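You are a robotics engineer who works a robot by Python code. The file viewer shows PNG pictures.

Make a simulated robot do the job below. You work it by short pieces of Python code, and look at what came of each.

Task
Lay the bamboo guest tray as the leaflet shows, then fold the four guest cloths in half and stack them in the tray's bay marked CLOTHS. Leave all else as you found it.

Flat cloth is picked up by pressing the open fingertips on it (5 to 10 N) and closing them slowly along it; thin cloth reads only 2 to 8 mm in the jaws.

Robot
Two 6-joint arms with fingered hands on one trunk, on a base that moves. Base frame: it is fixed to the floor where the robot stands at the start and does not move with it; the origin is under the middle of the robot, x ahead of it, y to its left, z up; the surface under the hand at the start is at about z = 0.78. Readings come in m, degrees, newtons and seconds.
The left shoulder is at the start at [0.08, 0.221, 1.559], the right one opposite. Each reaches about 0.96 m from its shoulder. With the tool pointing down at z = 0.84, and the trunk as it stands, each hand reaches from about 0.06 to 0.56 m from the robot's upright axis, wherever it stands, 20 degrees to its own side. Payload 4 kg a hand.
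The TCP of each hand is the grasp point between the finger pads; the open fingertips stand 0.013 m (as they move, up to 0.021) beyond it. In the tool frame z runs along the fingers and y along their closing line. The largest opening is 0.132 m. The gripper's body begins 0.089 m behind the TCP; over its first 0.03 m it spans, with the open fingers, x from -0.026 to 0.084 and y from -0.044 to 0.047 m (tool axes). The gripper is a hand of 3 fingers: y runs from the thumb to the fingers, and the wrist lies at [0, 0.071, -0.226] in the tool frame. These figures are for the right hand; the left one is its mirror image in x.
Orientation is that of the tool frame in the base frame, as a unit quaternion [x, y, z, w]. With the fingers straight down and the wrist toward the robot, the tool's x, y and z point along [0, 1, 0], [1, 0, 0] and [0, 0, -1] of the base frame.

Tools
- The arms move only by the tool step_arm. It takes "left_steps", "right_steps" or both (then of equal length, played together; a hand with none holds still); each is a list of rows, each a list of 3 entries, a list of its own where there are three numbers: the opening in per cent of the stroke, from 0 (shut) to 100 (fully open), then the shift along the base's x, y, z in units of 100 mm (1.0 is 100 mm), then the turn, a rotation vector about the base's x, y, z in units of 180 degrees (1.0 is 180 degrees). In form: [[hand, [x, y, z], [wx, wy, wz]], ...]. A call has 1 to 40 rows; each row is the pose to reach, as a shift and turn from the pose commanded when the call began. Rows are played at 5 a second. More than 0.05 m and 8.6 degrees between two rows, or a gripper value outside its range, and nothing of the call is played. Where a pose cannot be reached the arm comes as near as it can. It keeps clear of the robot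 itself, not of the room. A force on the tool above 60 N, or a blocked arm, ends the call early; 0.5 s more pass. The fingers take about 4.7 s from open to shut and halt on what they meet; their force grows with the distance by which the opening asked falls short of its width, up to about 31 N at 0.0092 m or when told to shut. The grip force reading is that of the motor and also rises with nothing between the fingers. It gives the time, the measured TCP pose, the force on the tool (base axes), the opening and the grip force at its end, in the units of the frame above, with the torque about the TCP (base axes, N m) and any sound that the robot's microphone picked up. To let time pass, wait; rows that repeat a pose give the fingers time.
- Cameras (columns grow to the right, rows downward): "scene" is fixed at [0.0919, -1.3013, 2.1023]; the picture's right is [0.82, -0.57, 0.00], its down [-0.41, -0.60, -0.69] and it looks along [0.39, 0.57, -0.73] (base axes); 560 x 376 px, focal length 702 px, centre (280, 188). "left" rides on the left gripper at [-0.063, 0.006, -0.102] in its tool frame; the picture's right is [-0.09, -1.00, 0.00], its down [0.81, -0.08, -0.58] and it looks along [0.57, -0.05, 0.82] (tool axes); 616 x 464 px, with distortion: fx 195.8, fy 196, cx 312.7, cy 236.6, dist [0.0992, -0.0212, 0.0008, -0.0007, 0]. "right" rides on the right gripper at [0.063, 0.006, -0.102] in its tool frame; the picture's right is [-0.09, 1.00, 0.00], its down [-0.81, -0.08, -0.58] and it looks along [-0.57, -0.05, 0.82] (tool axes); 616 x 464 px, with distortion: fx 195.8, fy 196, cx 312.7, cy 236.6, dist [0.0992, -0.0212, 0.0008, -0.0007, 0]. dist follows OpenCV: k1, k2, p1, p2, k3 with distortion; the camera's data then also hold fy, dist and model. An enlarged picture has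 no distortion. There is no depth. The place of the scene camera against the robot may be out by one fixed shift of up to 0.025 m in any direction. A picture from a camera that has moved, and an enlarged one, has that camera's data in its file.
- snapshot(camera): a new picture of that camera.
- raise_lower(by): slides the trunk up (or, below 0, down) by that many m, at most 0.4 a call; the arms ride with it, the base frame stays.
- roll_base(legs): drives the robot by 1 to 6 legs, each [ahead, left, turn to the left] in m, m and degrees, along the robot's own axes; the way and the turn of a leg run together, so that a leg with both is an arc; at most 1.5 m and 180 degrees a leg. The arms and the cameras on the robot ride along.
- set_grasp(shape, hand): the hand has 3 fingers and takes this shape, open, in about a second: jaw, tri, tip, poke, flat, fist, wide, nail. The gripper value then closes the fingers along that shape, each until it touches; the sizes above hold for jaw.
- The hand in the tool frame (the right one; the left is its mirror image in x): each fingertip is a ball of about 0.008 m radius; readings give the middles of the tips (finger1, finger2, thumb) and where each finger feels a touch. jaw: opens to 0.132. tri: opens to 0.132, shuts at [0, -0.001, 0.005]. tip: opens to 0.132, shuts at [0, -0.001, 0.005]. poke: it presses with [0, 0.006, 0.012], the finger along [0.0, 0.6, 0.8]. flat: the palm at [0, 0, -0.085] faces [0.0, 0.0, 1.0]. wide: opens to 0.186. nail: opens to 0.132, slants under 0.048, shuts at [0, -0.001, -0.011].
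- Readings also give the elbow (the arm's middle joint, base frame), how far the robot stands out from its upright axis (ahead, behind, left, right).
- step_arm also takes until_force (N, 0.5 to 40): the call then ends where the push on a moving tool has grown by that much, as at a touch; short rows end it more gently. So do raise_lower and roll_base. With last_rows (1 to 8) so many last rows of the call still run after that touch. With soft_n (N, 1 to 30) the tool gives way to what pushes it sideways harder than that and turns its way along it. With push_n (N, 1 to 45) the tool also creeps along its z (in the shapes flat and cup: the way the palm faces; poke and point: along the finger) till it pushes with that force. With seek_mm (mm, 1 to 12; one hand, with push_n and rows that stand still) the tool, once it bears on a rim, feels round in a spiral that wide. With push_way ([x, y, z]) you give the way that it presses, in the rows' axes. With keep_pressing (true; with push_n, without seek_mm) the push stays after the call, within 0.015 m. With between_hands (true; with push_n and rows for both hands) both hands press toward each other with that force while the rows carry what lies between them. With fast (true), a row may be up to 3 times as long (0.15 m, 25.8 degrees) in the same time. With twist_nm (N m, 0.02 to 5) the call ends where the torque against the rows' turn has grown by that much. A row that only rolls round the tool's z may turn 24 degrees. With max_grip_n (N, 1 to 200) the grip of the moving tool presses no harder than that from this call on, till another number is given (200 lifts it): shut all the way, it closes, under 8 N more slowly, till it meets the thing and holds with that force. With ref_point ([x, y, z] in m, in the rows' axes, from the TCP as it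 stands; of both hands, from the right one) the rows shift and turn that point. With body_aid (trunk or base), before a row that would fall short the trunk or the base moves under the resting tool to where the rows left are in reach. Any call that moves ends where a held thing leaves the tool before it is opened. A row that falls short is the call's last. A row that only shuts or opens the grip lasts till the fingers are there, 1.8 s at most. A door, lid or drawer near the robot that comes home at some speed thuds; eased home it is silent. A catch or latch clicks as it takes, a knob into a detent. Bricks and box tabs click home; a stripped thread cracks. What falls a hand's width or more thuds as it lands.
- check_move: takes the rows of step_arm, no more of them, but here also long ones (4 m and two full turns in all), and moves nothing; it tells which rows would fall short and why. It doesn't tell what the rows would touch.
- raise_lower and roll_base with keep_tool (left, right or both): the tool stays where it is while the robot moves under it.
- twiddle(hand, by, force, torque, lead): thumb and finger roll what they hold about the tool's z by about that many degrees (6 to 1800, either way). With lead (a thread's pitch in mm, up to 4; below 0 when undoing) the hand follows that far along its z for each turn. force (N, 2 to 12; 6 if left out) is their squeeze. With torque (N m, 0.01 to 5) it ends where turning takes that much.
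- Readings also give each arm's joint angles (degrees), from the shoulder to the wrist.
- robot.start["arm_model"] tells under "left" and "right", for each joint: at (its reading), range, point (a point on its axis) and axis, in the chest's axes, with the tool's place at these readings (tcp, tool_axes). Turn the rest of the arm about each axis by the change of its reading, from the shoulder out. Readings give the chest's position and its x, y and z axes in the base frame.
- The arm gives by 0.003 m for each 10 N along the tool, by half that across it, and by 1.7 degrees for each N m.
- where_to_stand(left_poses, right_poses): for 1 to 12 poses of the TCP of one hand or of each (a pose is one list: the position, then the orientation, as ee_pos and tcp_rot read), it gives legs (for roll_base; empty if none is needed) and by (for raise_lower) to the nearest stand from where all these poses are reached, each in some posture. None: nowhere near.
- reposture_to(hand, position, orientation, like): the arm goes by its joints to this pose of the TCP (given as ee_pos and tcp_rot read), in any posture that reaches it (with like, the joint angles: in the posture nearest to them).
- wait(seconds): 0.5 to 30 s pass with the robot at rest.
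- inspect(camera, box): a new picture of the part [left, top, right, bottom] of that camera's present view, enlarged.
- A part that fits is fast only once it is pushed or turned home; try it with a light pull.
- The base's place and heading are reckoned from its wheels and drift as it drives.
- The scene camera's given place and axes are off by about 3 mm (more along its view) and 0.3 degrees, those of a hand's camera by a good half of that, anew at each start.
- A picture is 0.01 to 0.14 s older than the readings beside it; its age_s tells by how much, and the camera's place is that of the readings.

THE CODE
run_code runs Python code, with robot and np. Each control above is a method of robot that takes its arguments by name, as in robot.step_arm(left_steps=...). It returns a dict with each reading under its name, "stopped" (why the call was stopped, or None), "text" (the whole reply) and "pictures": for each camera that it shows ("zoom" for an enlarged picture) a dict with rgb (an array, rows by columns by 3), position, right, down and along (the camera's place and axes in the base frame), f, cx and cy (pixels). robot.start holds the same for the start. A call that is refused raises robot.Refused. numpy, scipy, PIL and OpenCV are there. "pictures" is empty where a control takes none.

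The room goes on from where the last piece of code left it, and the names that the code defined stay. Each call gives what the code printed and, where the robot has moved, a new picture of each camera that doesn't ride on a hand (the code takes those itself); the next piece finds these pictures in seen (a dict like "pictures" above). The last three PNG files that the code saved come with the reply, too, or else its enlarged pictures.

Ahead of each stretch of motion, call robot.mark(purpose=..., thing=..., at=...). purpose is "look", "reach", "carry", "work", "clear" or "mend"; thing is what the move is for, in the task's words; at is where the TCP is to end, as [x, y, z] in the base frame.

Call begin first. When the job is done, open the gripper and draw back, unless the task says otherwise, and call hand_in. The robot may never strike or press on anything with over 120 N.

Request:
begin()

```text
The code runs in /workdir/runs/start0.
time: 0.0
left_ee_pos: [0.5677, -0.0507, 0.9868]
left_tcp_rot: [0.708, 0.707, 0.0, -0.001]
left_ft_force: [0.0, 0.0, 0.0]
left_ft_torque: [0.0, 0.0, 0.0]
left_finger_gap: 0.132
left_finger_force: 0.0
left_shape: jaw
left_fingertips: [[-0.0119, 0.0739, 0.0047], [0.012, 0.0747, 0.0049], [-0.0001, -0.0749, 0.0044]]
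left_joint angles: [-26.0, 44.5, 0.0, 34.3, 17.9, -114.7, 28.1]
left_elbow: [0.341, 0.094, 1.318]
right_ee_pos: [0.3635, -0.4921, 0.8906]
right_tcp_rot: [0.707, 0.707, 0.0, -0.001]
right_ft_force: [0.0, 0.0, 0.0]
right_ft_torque: [0.0, 0.0, 0.0]
right_finger_gap: 0.132
right_finger_force: 0.0
right_shape: jaw
right_fingertips: [[0.0119, 0.0739, 0.0047], [-0.012, 0.0733, 0.0059], [-0.0001, -0.0737, 0.0043]]
right_joint angles: [37.5, 11.0, 0.0, 71.9, -25.4, -114.2, -41.5]
right_elbow: [0.166, -0.287, 1.198]
trunk travel left (down, up): [-0.812, 0.028]
robot x, y, heading: [-0.0017, 0.0008, 0.0]
stands out: [0.7, 0.29, 0.31, 0.55]
chest position: [0.0042, -0.0022, 1.559]
chest axes: [[1.0, 0.0, -0.0027], [0.0, 1.0, 0.0014], [0.0027, -0.0014, 1.0]]
at 0 s; pictures: scene
```

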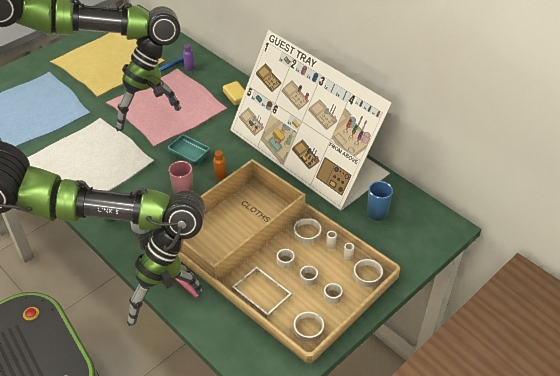

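```python
from PIL import Image
import os, json
print(robot.start.keys())
print(robot.start['arm_model'])
def save(p,name,scale=1):
    im=Image.fromarray(np.asarray(p['rgb']).astype(np.uint8))
    if scale!=1: im=im.resize((int(im.width*scale),int(im.height*scale)),Image.LANCZOS)
    im.save(name)
r=robot.inspect(camera='scene',box=[225,20,400,215])
print(r['text']); z=r['pictures']['zoom']; print({k:v for k,v in z.items() if k!='rgb'}, z['rgb'].shape)
save(z,'leaf.png')
L0=robot.snapshot(camera='left')['pictures']['left']
R0=robot.snapshot(camera='right')['pictures']['right']
save(L0,'l.png',1.5);save(R0,'r.png',1.5)
print({k:v for k,v in L0.items() if k!='rgb'})
```

```text
dict_keys(['stopped', 'text', 'time', 'left_ee_pos', 'left_tcp_rot', 'left_ft_force', 'left_ft_torque', 'left_finger_gap', 'left_finger_force', 'left_shape', 'left_fingertips', 'left_joint angles', 'left_elbow', 'right_ee_pos', 'right_tcp_rot', 'right_ft_force', 'right_ft_torque', 'right_finger_gap', 'right_finger_force', 'right_shape', 'right_fingertips', 'right_joint angles', 'right_elbow', 'trunk travel left (down, up)', 'robot x, y, heading', 'stands out', 'chest position', 'chest axes', 'pictures', 'arm_model'])
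{'left': {'at': [-25.96, 44.47, 0.0, 34.28, 17.89, -114.65, 28.07], 'range': [[-107.0, 107.0], [-66.0, 124.0], [0.0, 0.0], [2.0, 147.0], [-164.0, 164.0], [-115.0, 115.0], [-172.0, 172.0]], 'point': [[0.0755, 0.2232, 0.1036], [0.0758, 0.223, 0.0], [0.1469, 0.1884, -0.08], [0.337, 0.0958, -0.2401], [0.427, 0.052, -0.2984], [0.6322, -0.0479, -0.3431], [0.5874, -0.0478, -0.3969]], 'axis': [[-0.0027, 0.0014, 1.0], [-0.4377, -0.8991, 0.0001], [0.0, 0.0, 0.0], [-0.4377, -0.8991, 0.0001], [-0.8824, 0.4296, 0.1922], [-0.3634, -0.8815, 0.3016], [0.6398, -0.0008, 0.7686]], 'slides': [False, False, False, False, False, False, False], 'tcp': [0.5624, -0.0479, -0.569], 'tool_axes': [[0.002, 1.0, -0.0007], [1.0, -0.002, 0.004], [0.004, -0.0007, -1.0]]}, 'right': {'at': [37.53, 10.97, 0.0, 71.88, -25.37, -114.18, -41.5], 'range': [[-107.0, 107.0], [-66.0, 124.0], [0.0, 0.0], [2.0, 147.0], [-164.0, 164.0], [-115.0, 115.0], [-172.0, 172.0]], 'point': [[0.0755, -0.2185, 0.1043], [0.0758, -0.2186, 0.0006], [0.0931, -0.2319, -0.1097], [0.1629, -0.2853, -0.3599], [0.2454, -0.3487, -0.4109], [0.4285, -0.4893, -0.4391], [0.3837, -0.4894, -0.4929]], 'axis': [[0.0027, -0.0014, -1.0], [-0.6092, -0.793, -0.0005], [0.0, 0.0, 0.0], [-0.6092, -0.793, -0.0005], [0.7872, -0.6047, -0.1214], [-0.5093, -0.7484, 0.4249], [-0.6397, -0.001, -0.7686]], 'slides': [False, False, False, False, False, False, False], 'tcp': [0.3587, -0.4896, -0.665], 'tool_axes': [[0.0001, 1.0, -0.0014], [1.0, -0.0001, 0.004], [0.004, -0.0014, -1.0]]}}
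1.93 times; it has an f, cx and cy of its own
{'position': array([ 0.0919, -1.3013,  2.1023]), 'right': array([ 0.8236, -0.5671,  0.    ]), 'down': array([-0.4119, -0.5982, -0.6873]), 'along': array([ 0.3898,  0.5661, -0.7263]), 'f': 1352.9, 'cx': 217.3, 'cy': 323.9, 'age_s': 0.07} (376, 560, 3)
{'position': array([ 0.5741, -0.113 ,  1.089 ]), 'right': array([-9.959e-01, -9.050e-02,  6.000e-04]), 'down': array([-0.0736,  0.8131,  0.5776]), 'along': array([-0.0528,  0.5751, -0.8164]), 'f': 195.8, 'cx': 312.7, 'cy': 236.6, 'fy': 196.0, 'dist': array([ 0.0992, -0.0212,  0.0008, -0.0007,  0.    ]), 'model': 'radial', 'age_s': 0.035}
at 0 s; pictures: leaf.png, l.png, r.png
```

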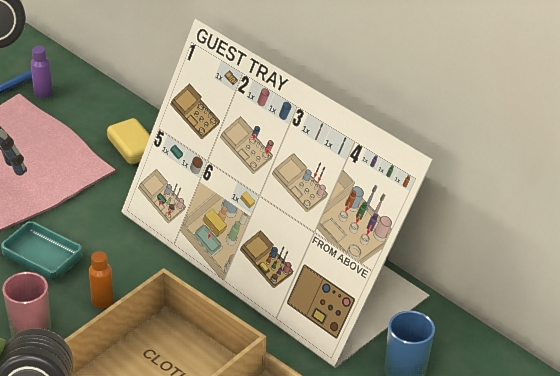

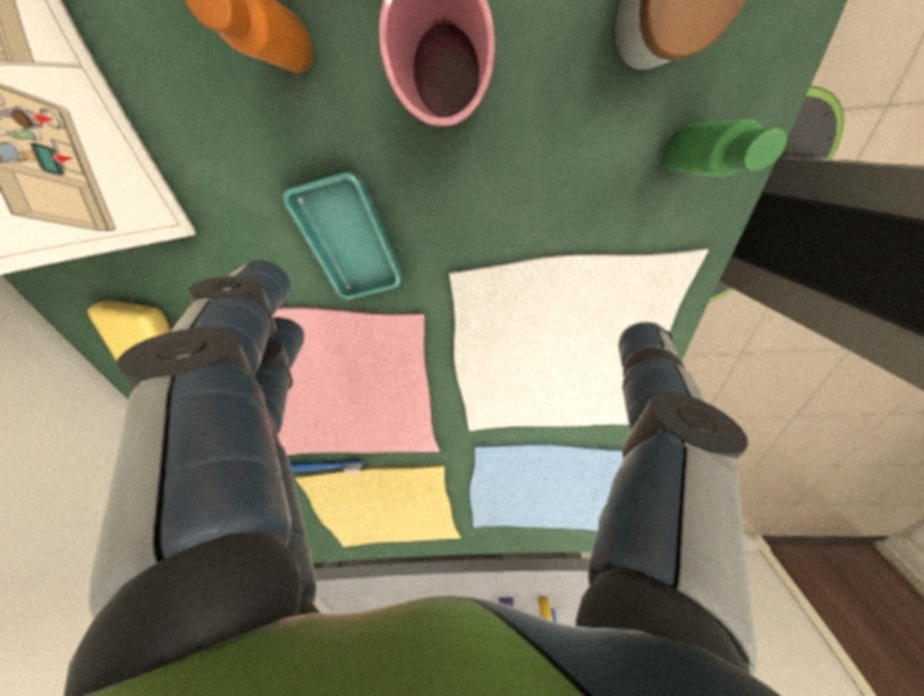

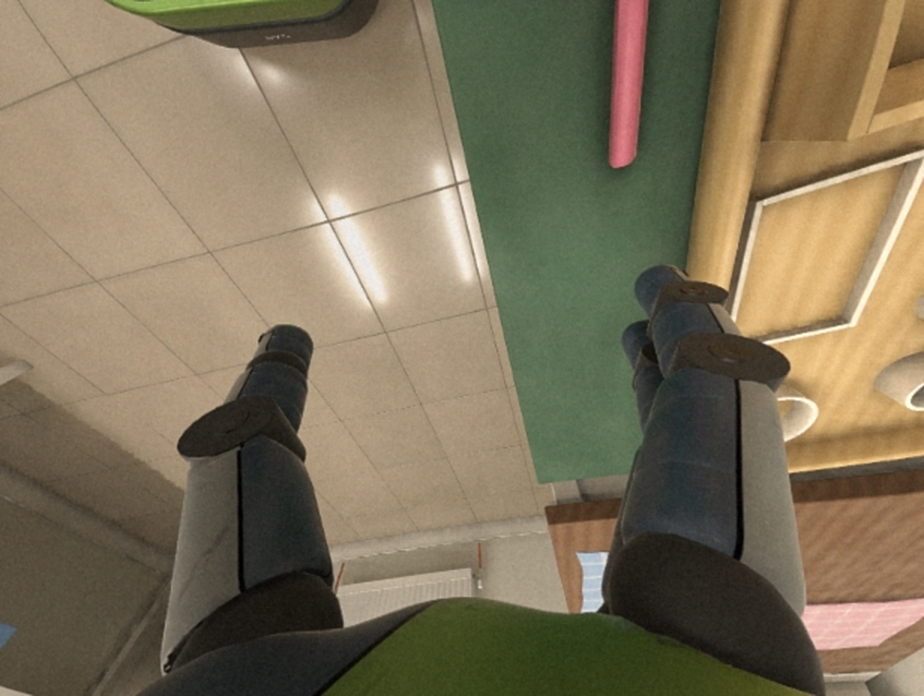

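```python
def zoom(box,name,cam='scene',scale=1.6):
    r=robot.inspect(camera=cam,box=box); z=r['pictures']['zoom']; save(z,name,scale); return z
z1=zoom([245,25,335,105],'a.png')
z2=zoom([305,70,395,160],'b.png')
z3=zoom([225,85,315,170],'c.png')
```

```text
at 0 s; pictures: a.png, b.png, c.png
```

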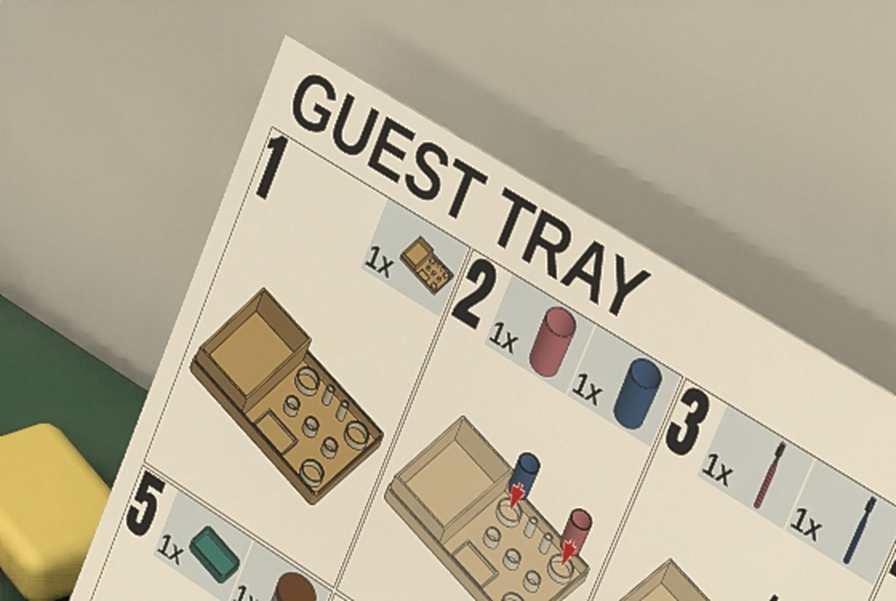

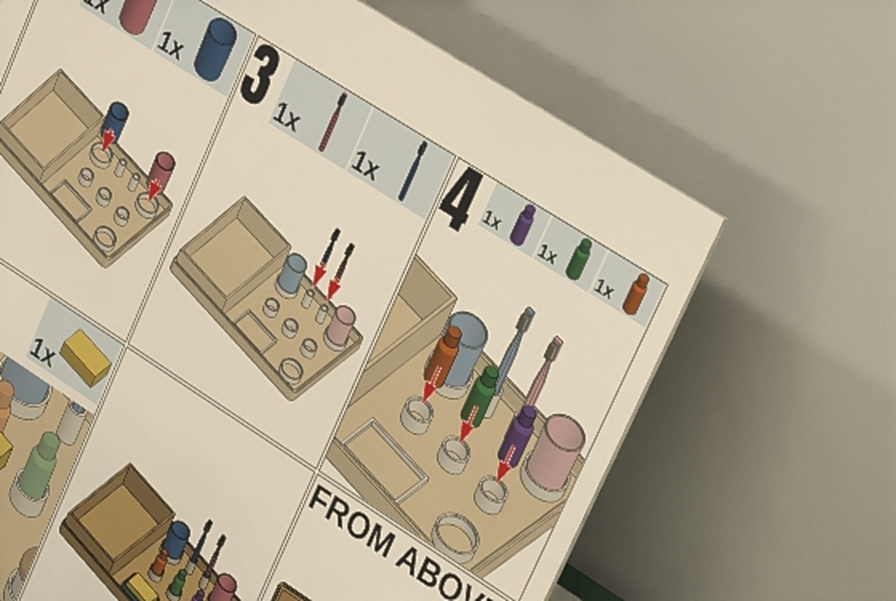

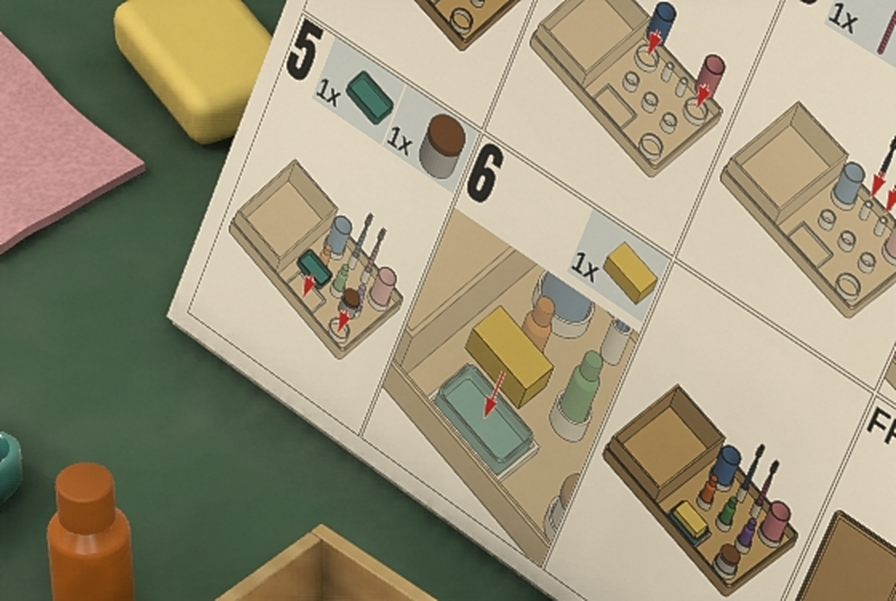

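```python
z4=zoom([285,130,365,205],'a.png')
z5=zoom([190,150,410,370],'b.png')
z6=zoom([0,20,260,220],'c.png')
```

```text
at 0 s; pictures: a.png, b.png, c.png
```

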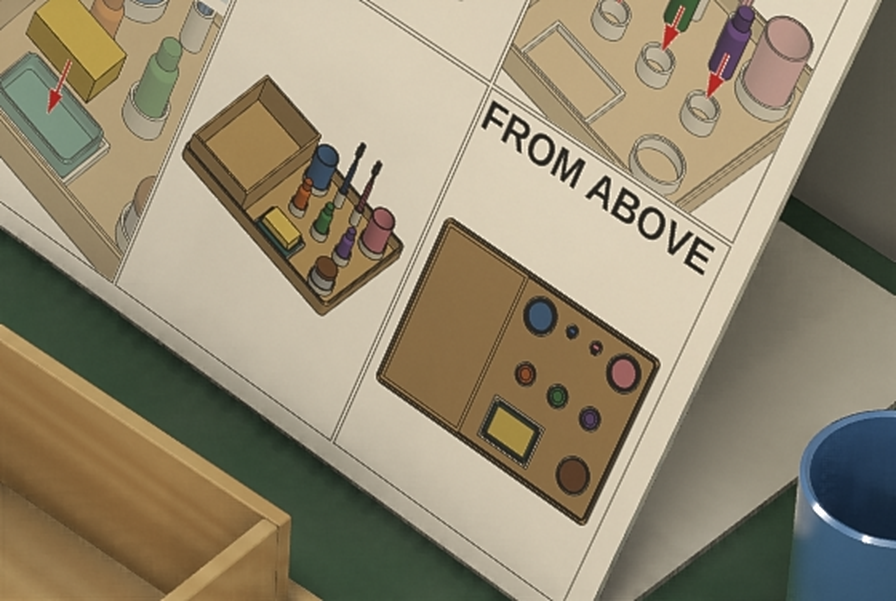

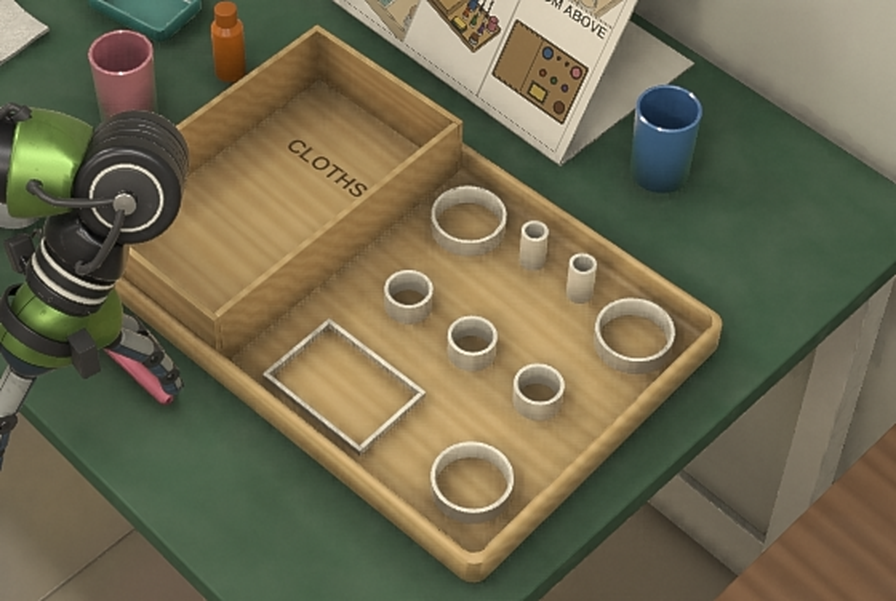

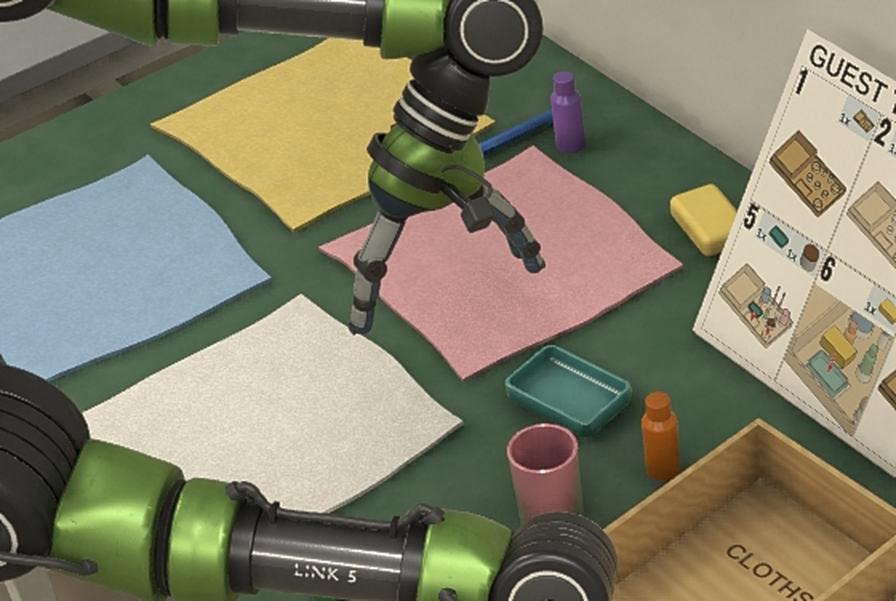

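```python
import cv2
from scipy.spatial.transform import Rotation as Rot
from PIL import ImageDraw
def camR(p): return np.array([p['right'],p['down'],p['along']],float)
SC_OFF=np.zeros(3)
def isscene(p): return abs(p['position'][2]-2.1023)<1e-3
def cpos(p): return np.array(p['position'],float)+(SC_OFF if isscene(p) else 0)
def Kd(p):
    K=np.array([[p['f'],0,p['cx']],[0,p.get('fy',p['f']),p['cy']],[0,0,1.]])
    d=np.array(p['dist'],float) if 'dist' in p and p['dist'] is not None else np.zeros(5)
    return K,d
def ray(p,u,v,s=1):
    K,d=Kd(p)
    uv=np.array([[[(u+.5)/s-.5,(v+.5)/s-.5]]],float)
    n=cv2.undistortPointsIter(uv,K,d,None,None,(cv2.TERM_CRITERIA_COUNT|cv2.TERM_CRITERIA_EPS,100,1e-9))[0,0]
    w=camR(p).T@np.array([n[0],n[1],1]); return w/np.linalg.norm(w)
def bp(p,u,v,z,s=1):
    w=ray(p,u,v,s); c=cpos(p); return c+w*(z-c[2])/w[2]
def proj(p,X,s=1):
    K,d=Kd(p); X=np.atleast_2d(X).astype(float)
    Xc=(X-cpos(p))@camR(p).T
    uv=cv2.projectPoints(Xc,np.zeros(3),np.zeros(3),K,d)[0][:,0]
    return (uv+.5)*s-.5
def tri(obs):
    A=np.zeros((3,3));b=np.zeros(3)
    for o in obs:
        w=ray(*o);M=np.eye(3)-np.outer(w,w);A+=M;b+=M@cpos(o[0])
    X=np.linalg.solve(A,b)
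    return X,[float(np.linalg.norm(np.cross(X-cpos(o[0]),ray(*o)))) for o in obs]
np.set_printoptions(precision=4,suppress=True,linewidth=150)
st=robot.start
def tips(st,h):
    R=Rot.from_quat(st[h+'_tcp_rot']).as_matrix()
    return np.array(st[h+'_ee_pos'])+np.array(st[h+'_fingertips'])@R.T
S0=st['pictures']['scene']
print(proj(S0,tips(st,'left')),proj(S0,tips(st,'right')))
za=zoom([105,70,195,140],'a.png',scale=1)
zb=zoom([115,260,215,335],'b.png',scale=1)
for z,h,n in((za,'left','a.png'),(zb,'right','b.png')):
    im=Image.fromarray(z['rgb']).resize((1120,752),Image.LANCZOS);d=ImageDraw.Draw(im)
    for u,v in proj(z,tips(st,h),2):
        r=0.008*z['f']*2/1.65
        d.ellipse([u-r,v-r,u+r,v+r],outline='red');print(h,u,v,r)
    im.save(n)
```

```text
[[178.6841 107.9257]
 [174.3175 102.7215]
 [121.4717 127.9381]] [[194.324  283.8454]
 [199.8053 292.0293]
 [133.6435 321.6465]]
left 868.646699147404 407.8495714638078 36.5449696969697
left 821.7363730140498 351.9399869030858 36.5449696969697
left 254.00497159493648 622.8458023038057 36.5449696969697
right 854.4195391411441 239.5494943157853 34.10909090909091
right 909.3808572540062 321.61068617160686 34.10909090909091
right 245.9717672658105 618.5847283479873 34.10909090909091
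at 0 s; pictures: a.png, b.png
```

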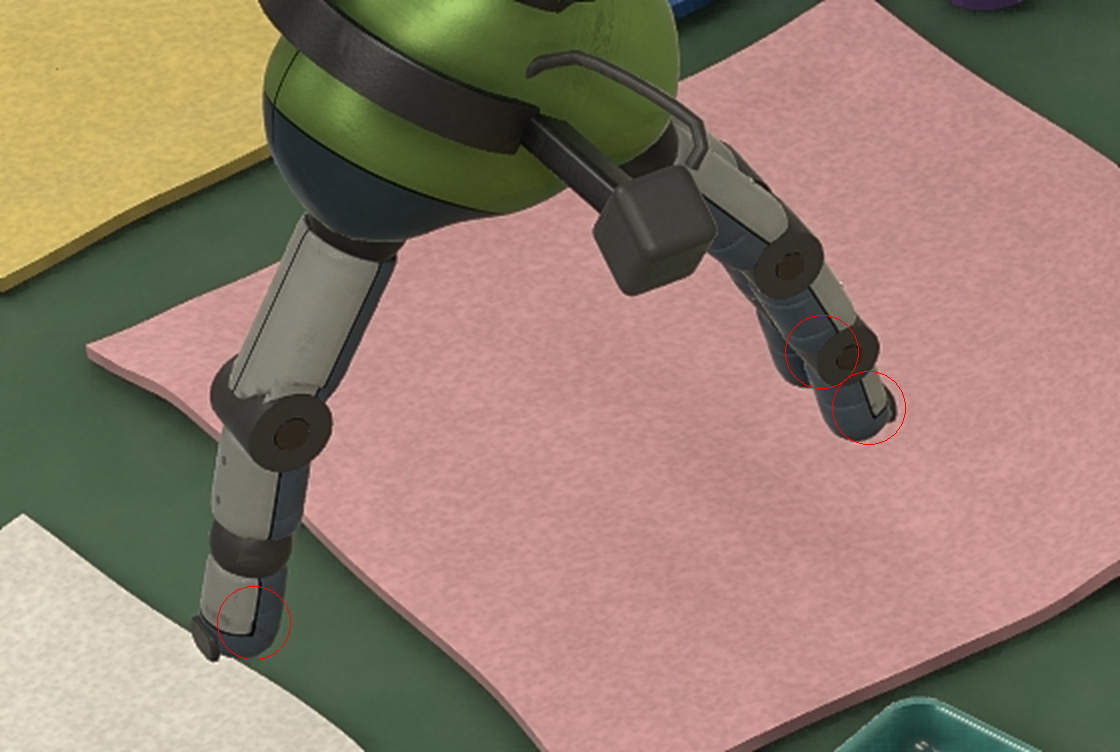

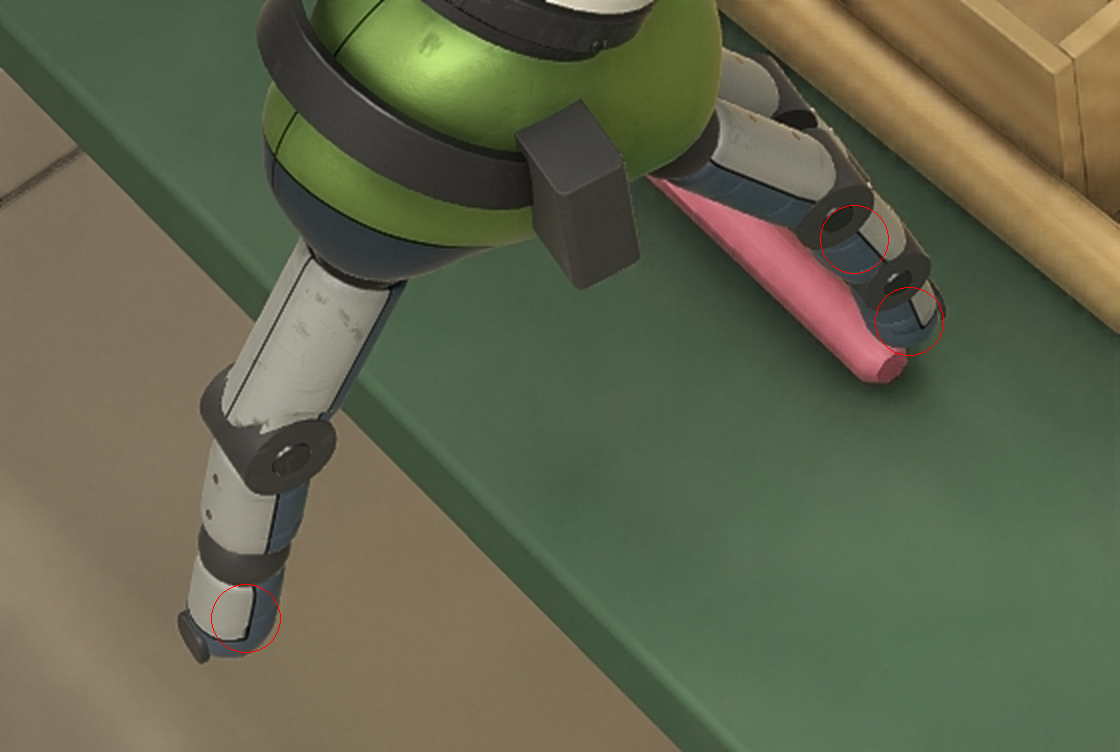

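```python
SC_OFF=np.array(S0['right'])*0.0025+np.array(S0['down'])*0.0004
def ortho(ps,x0,x1,y0,y1,z,res=0.001,grid=0.05,name=None):
    # image: up = +x, left = +y
    xs=np.arange(x1,x0,-res); ys=np.arange(y1,y0,-res)
    X,Y=np.meshgrid(xs,ys,indexing='ij'); P=np.stack([X,Y,np.full_like(X,z)],-1).reshape(-1,3)
    out=np.zeros((len(xs),len(ys),3),np.uint8)
    if isinstance(ps,dict): ps=[ps]
    for p in ps:
        Xc=(P-cpos(p))@camR(p).T
        K,d=Kd(p); x=Xc[:,0]/Xc[:,2]; y=Xc[:,1]/Xc[:,2]; r2=x*x+y*y
        k=1+d[0]*r2+d[1]*r2*r2+d[4]*r2**3
        xd=x*k+2*d[2]*x*y+d[3]*(r2+2*x*x); yd=y*k+d[2]*(r2+2*y*y)+2*d[3]*x*y
        u=(K[0,0]*xd+K[0,2]).reshape(X.shape).astype(np.float32); v=(K[1,1]*yd+K[1,2]).reshape(X.shape).astype(np.float32)
        h,w=p['rgb'].shape[:2]
        ok=(Xc[:,2]>0).reshape(X.shape)&(r2<4.2).reshape(X.shape)&(u>=0)&(v>=0)&(u<=w-1)&(v<=h-1)
        im=cv2.remap(np.asarray(p['rgb']).astype(np.uint8),u,v,cv2.INTER_CUBIC)
        out[ok]=im[ok]
    im=Image.fromarray(out); d=ImageDraw.Draw(im,'RGBA')
    if grid:
        for gx in np.arange(np.ceil(x0/grid)*grid,x1,grid):
            v=(x1-gx)/res; d.line([0,v,im.width,v],fill=(255,255,255,70)); d.text((2,v),'%.3g'%gx,fill=(255,255,0,255))
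        for gy in np.arange(np.ceil(y0/grid)*grid,y1,grid):
            u=(y1-gy)/res; d.line([u,0,u,im.height],fill=(255,255,255,70)); d.text((u+2,2),'%.3g'%round(gy,4),fill=(255,255,0,255))
    if name: im.save(name)
    return im
def tiles(x0=0,x1=560,y0=0,y1=376,w=140,h=94):
    T=[]
    for u in np.arange(x0,x1,w-6):
        for v in np.arange(y0,y1,h-6):
            uu=min(u,560-w);vv=min(v,376-h)
            T.append(robot.inspect(camera='scene',box=[int(uu),int(vv),int(uu+w),int(vv+h)])['pictures']['zoom'])
    return T
T0=tiles()
ortho(T0,0.25,1.05,-0.85,0.75,0.78,res=0.001,name='a.png')
ortho(L0,0.25,1.05,-0.35,0.75,0.78,res=0.001,name='b.png')
ortho(R0,0.25,0.85,-0.85,-0.2,0.78,res=0.001,name='c.png')
```

```text
at 0 s; pictures: a.png, b.png, c.png
```

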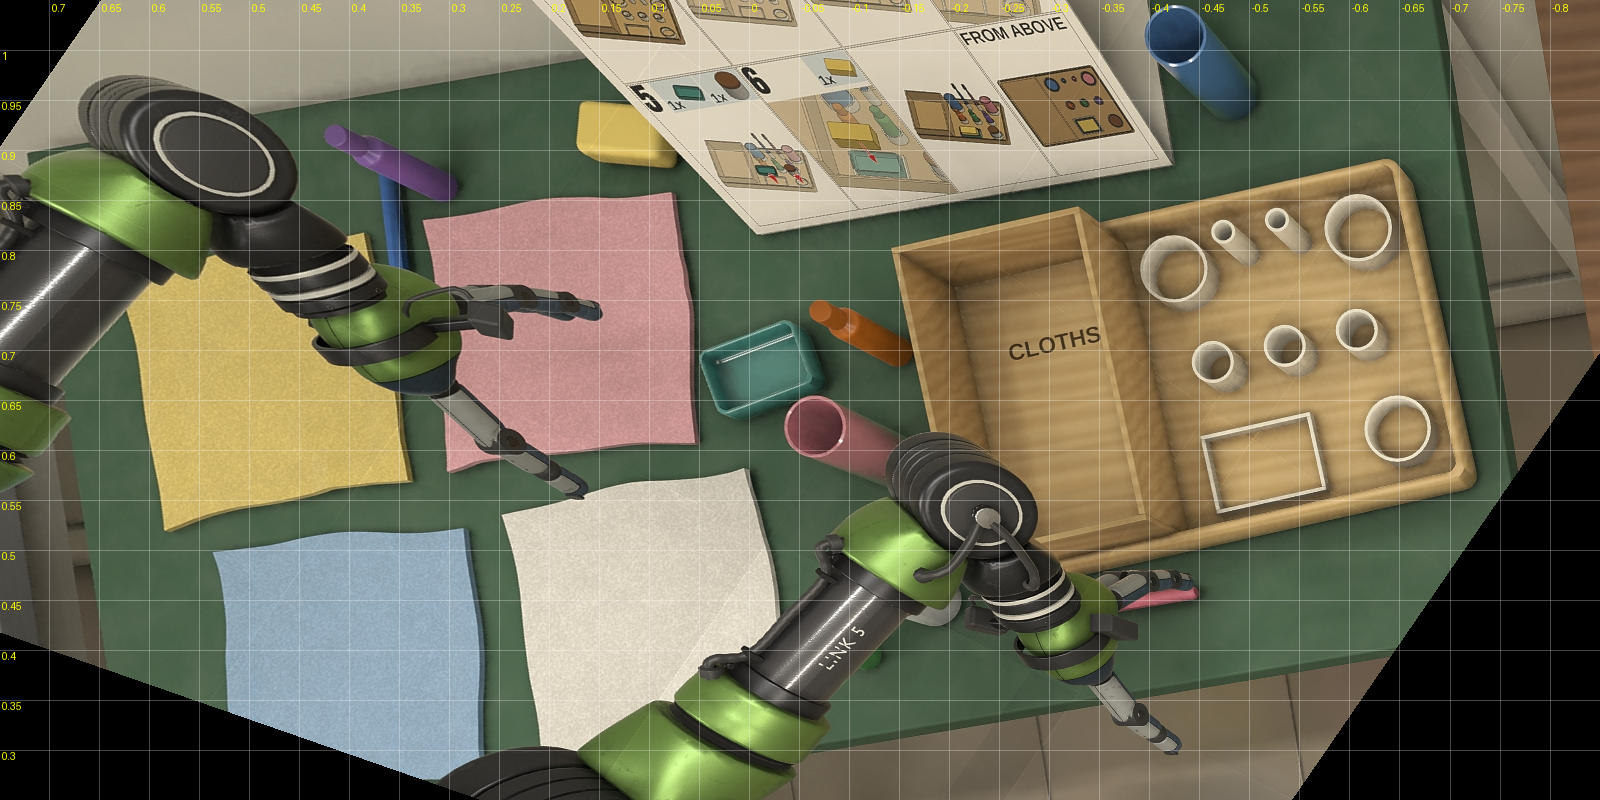

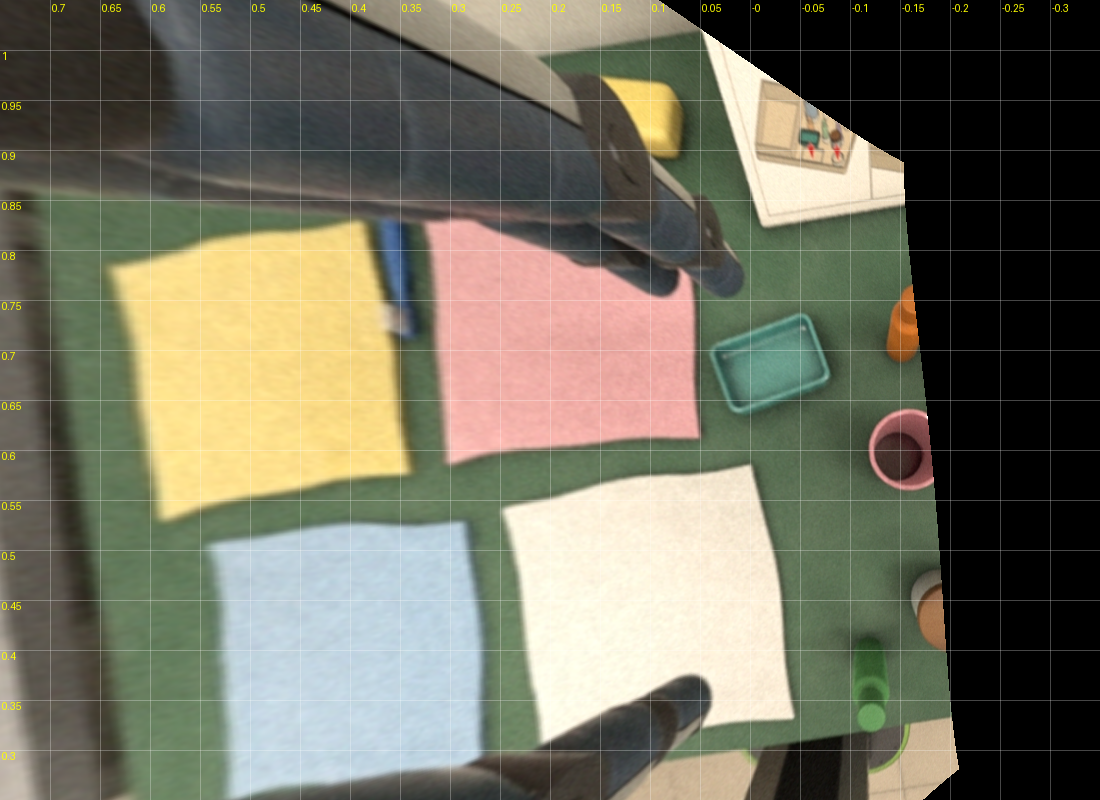

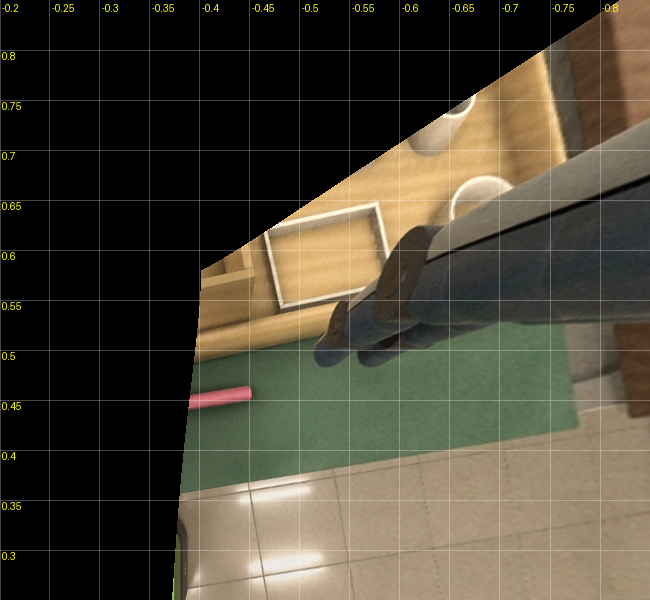

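```python
from scipy.optimize import least_squares
AM=robot.start['arm_model']
JI=[0,1,3,4,5,6]
def rotm(a,t):
    a=np.asarray(a,float);a=a/np.linalg.norm(a);K=np.array([[0,-a[2],a[1]],[a[2],0,-a[0]],[-a[1],a[0],0]])
    return np.eye(3)+np.sin(t)*K+(1-np.cos(t))*K@K
def fk(h,q,full=False):
    m=AM[h];R=np.eye(3);t=np.zeros(3);pts=[];axs=[]
    for k,j in enumerate(JI):
        p=np.array(m['point'][j]);a=np.array(m['axis'][j])
        pts.append(R@p+t);axs.append(R@a)
        Rj=rotm(a,np.radians(q[k]-m['at'][j]))
        t=R@(p-Rj@p)+t;R=R@Rj
    P=R@np.array(m['tcp'])+t;RT=R@np.array(m['tool_axes']).T
    return (P,RT,np.array(pts),np.array(axs)) if full else (P,RT)
LIM={h:np.array([AM[h]['range'][j] for j in JI]) for h in AM}
def q6(st,h): return np.array(st[h+'_joint angles'])[JI]
def chest(st): return np.array(st['chest position']),np.array(st['chest axes']).T
def mkchest(x,y,hd,z): 
    R=rotm([0,0,1],np.radians(hd)); return np.array([x,y,z])+R@np.array([0.006,-0.003,0]),R
def ik(h,P,R,ch,q0,it=60):
    Pc=ch[1].T@(np.array(P)-ch[0]);Rc=ch[1].T@R;q=np.array(q0,float)
    for i in range(it):
        p,r,pts,axs=fk(h,q,True)
        e=np.r_[Pc-p,0.3*Rot.from_matrix(Rc@r.T).as_rotvec()]
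        if np.linalg.norm(e)<2e-4:break
        J=np.vstack([np.cross(axs,p-pts).T,0.3*axs.T])
        dq=J.T@np.linalg.solve(J@J.T+1e-4*np.eye(6),e)
        dq=np.degrees(dq);dq*=min(1,25/np.abs(dq).max())
        q=np.clip(q+dq,LIM[h][:,0],LIM[h][:,1])
    return q,np.linalg.norm(e)
def Rdown(yaw,tiltx=0,tilty=0):
    # yaw: heading of tool y (thumb->fingers) in base; then turns about tool x and tool y
    R0=np.array([[0,1,0],[1,0,0],[0,0,-1.]]).T
    return rotm([0,0,1],np.radians(yaw))@R0@rotm([1,0,0],np.radians(tiltx))@rotm([0,1,0],np.radians(tilty))
for h in('left','right'):
    p,r=fk(h,q6(st,h));c=chest(st);print(c[0]+c[1]@p,st[h+'_ee_pos'])
# reach table: right arm, tool straight down, vs yaw and distance, for chest heights
for zc in(1.559,1.45,1.35,1.25):
    print('chest',zc)
    ch=mkchest(0,0,0,zc)
    for yaw in(0,45,90,135,180,-135,-90,-45):
        ok=[]
        for x in np.arange(0.2,1.0,0.05):
            best=None
            for q0 in([0,20,70,0,-100,0],[0,20,70,0,-60,yaw],[0,20,70,0,-60,-yaw],[0,20,70,60,-60,yaw],[0,20,70,-60,-60,-yaw]):
                q,e=ik('right',[x,-0.22,0.86],Rdown(yaw),ch,q0,30)
                if e<1e-3:best=q;break
            if best is not None: ok.append((round(x,2),best.round()))
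        print(yaw,[o[0] for o in ok][:1],[o[0] for o in ok][-1:],len(ok),ok[len(ok)//2][1] if ok else None)
zc1=zoom([280,205,390,295],'a.png',scale=2)
zc2=zoom([225,240,350,345],'b.png',scale=2)
zc3=zoom([0,230,130,376],'c.png',scale=1.5)
```

```text
[ 0.5651 -0.0497  0.9889] [0.5677, -0.0507, 0.9868]
[ 0.3615 -0.491   0.8927] [0.3635, -0.4921, 0.8906]
chest 1.559
0 [np.float64(0.5)] [np.float64(0.55)] 2 [  -0.   37.   23.    0. -101.    0.]
45 [np.float64(0.2)] [np.float64(0.55)] 8 [  -8.    1.   79.  -24. -111.  -39.]
90 [np.float64(0.2)] [np.float64(0.6)] 9 [-13.  -6.  86. -39. -90. -74.]
135 [np.float64(0.2)] [np.float64(0.65)] 10 [  -9.   -7.   87.  -37.  -60. -112.]
180 [] [] 0 None
-135 [np.float64(0.2)] [np.float64(0.65)] 10 [  9.  -7.  87.  37. -59. 113.]
-90 [np.float64(0.2)] [np.float64(0.6)] 9 [ 12.  -7.  86.  39. -90.  74.]
-45 [np.float64(0.2)] [np.float64(0.55)] 8 [   7.    0.   79.   25. -111.   40.]
chest 1.45
0 [] [] 0 None
45 [np.float64(0.6)] [np.float64(0.65)] 2 [  -5.   50.   19.  -25. -101.  -38.]
90 [np.float64(0.2)] [np.float64(0.7)] 11 [ -11.   -1.   99.  -40. -103.  -87.]
135 [np.float64(0.2)] [np.float64(0.75)] 12 [  -8.   -2.  100.  -32.  -74. -125.]
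180 [] [] 0 None
-135 [np.float64(0.2)] [np.float64(0.75)] 12 [  7.  -2. 100.  32. -74. 125.]
-90 [np.float64(0.2)] [np.float64(0.7)] 11 [  11.   -1.   99.   40. -103.   87.]
-45 [np.float64(0.6)] [np.float64(0.65)] 2 [   4.   50.   20.   25. -101.   38.]
chest 1.35
0 [] [] 0 None
45 [np.float64(0.7)] [np.float64(0.7)] 1 [  -4.   61.   16.  -26. -107.  -42.]
90 [np.float64(0.5)] [np.float64(0.7)] 5 [  -8.   23.   83.  -42. -108.  -95.]
135 [np.float64(0.2)] [np.float64(0.8)] 13 [  -8.    1.  114.  -31.  -88. -133.]
180 [] [] 0 None
-135 [np.float64(0.2)] [np.float64(0.8)] 13 [  7.   1. 114.  31. -88. 134.]
-90 [np.float64(0.5)] [np.float64(0.75)] 6 [   7.   32.   70.   41. -104.   93.]
-45 [np.float64(0.7)] [np.float64(0.7)] 1 [   4.   60.   17.   26. -108.   42.]
chest 1.25
0 [] [] 0 None
45 [] [] 0 None
90 [np.float64(0.65)] [np.float64(0.75)] 3 [  -7.   44.   66.  -42. -109.  -98.]
135 [np.float64(0.35)] [np.float64(0.8)] 10 [  -6.   21.  105.  -30.  -97. -140.]
180 [] [] 0 None
-135 [np.float64(0.35)] [np.float64(0.8)] 10 [  6.  21. 105.  30. -97. 141.]
-90 [np.float64(0.65)] [np.float64(0.75)] 3 [   6.   44.   66.   43. -109.   98.]
-45 [] [] 0 None
at 0 s; pictures: a.png, b.png, c.png
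```

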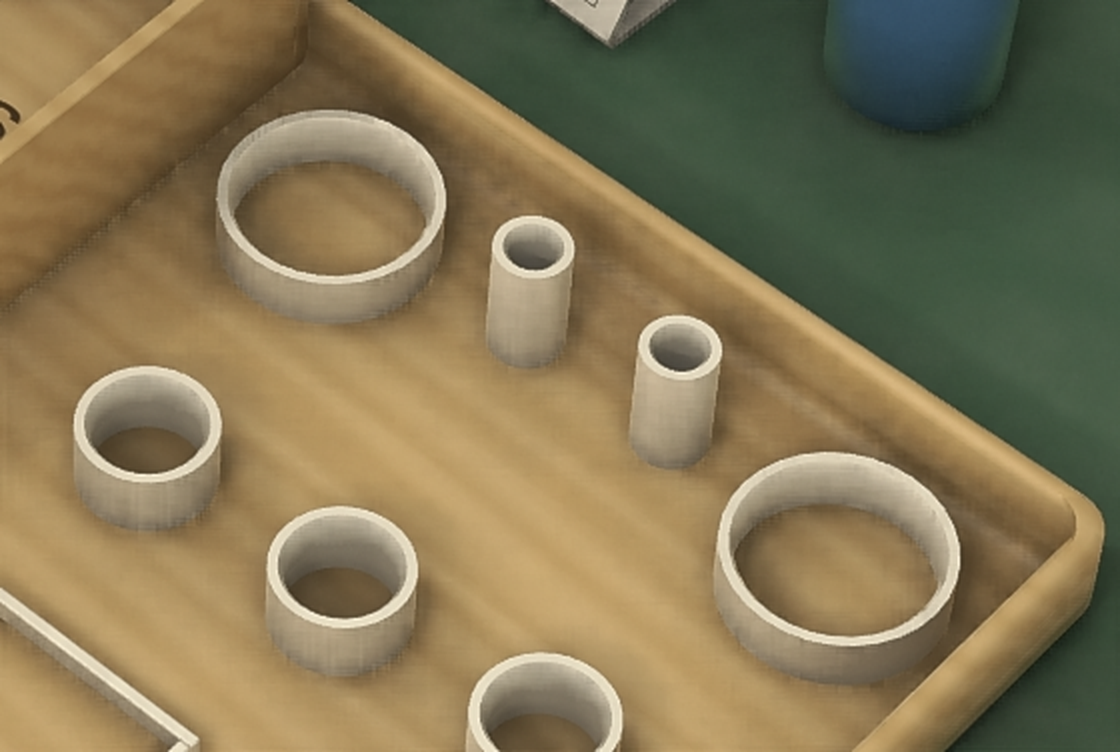

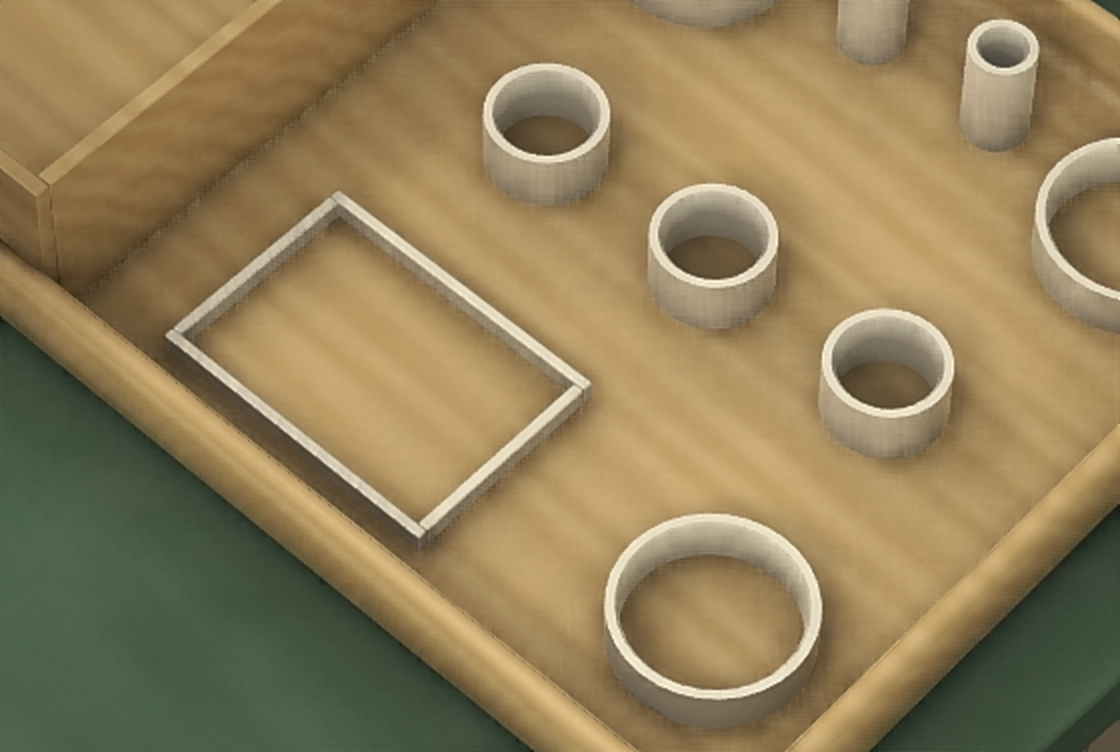

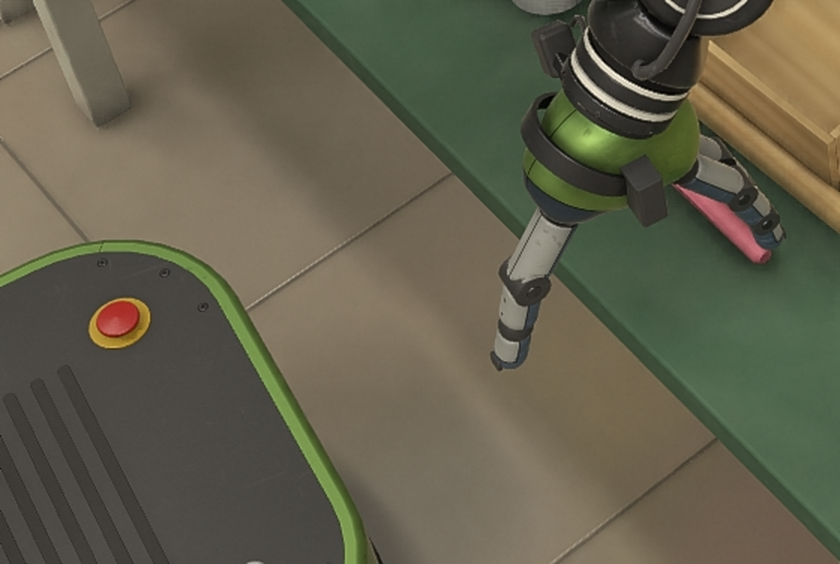

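```python
# base and leg
for uv in [(100,240),(200,255),(240,300),(365,530)]:
    print('base',[bp(zc3,*uv,z,1.5)[:2] for z in (0.2,0.3)])
print('leg',bp(zc3,97,127,0,1.5),bp(zc3,130,107,0,1.5))
print('leg r',bp(S0,412,360,0.3), bp(S0,412,360,0.0))
# frame corners in scene (zc2) and right cam R0
for a,b in [((166,334),(752,201)),((421,541),(731,343)),((591,384),(853,325)),((337,191),(924,150))]:
    print(tri([(zc2,*a,2),(R0,*b,1.5)]))
zr=zoom([470,80,616,260],'a.png',cam='right',scale=1.5)
zl=zoom([170,100,490,300],'b.png',cam='left',scale=1.8)
zs=zoom([110,105,240,200],'c.png',scale=2)
```

```text
base [array([0.1634, 0.2651]), array([0.1598, 0.1826])]
base [array([0.2274, 0.2025]), array([0.2203, 0.1234])]
base [array([0.2376, 0.1409]), array([0.23 , 0.065])]
base [array([ 0.2346, -0.1147]), array([ 0.2272, -0.1772])]
leg [0.2163 0.5593 0.    ] [0.2516 0.5646 0.    ]
leg r [ 0.9875 -0.6731  0.3   ] [ 1.1363 -0.5682  0.    ]
(array([ 0.5314, -0.4759,  0.7924]), [0.001947764276891041, 0.0019477642768910687])
(array([ 0.5602, -0.5804,  0.7872]), [0.0016400431903955555, 0.0016400431903954768])
(array([ 0.6318, -0.5677,  0.7932]), [0.0010229162376298336, 0.0010229162376298286])
(array([ 0.6067, -0.4604,  0.7928]), [0.0022660213716521726, 0.0022660213716521158])
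at 0 s; pictures: a.png, b.png, c.png
```

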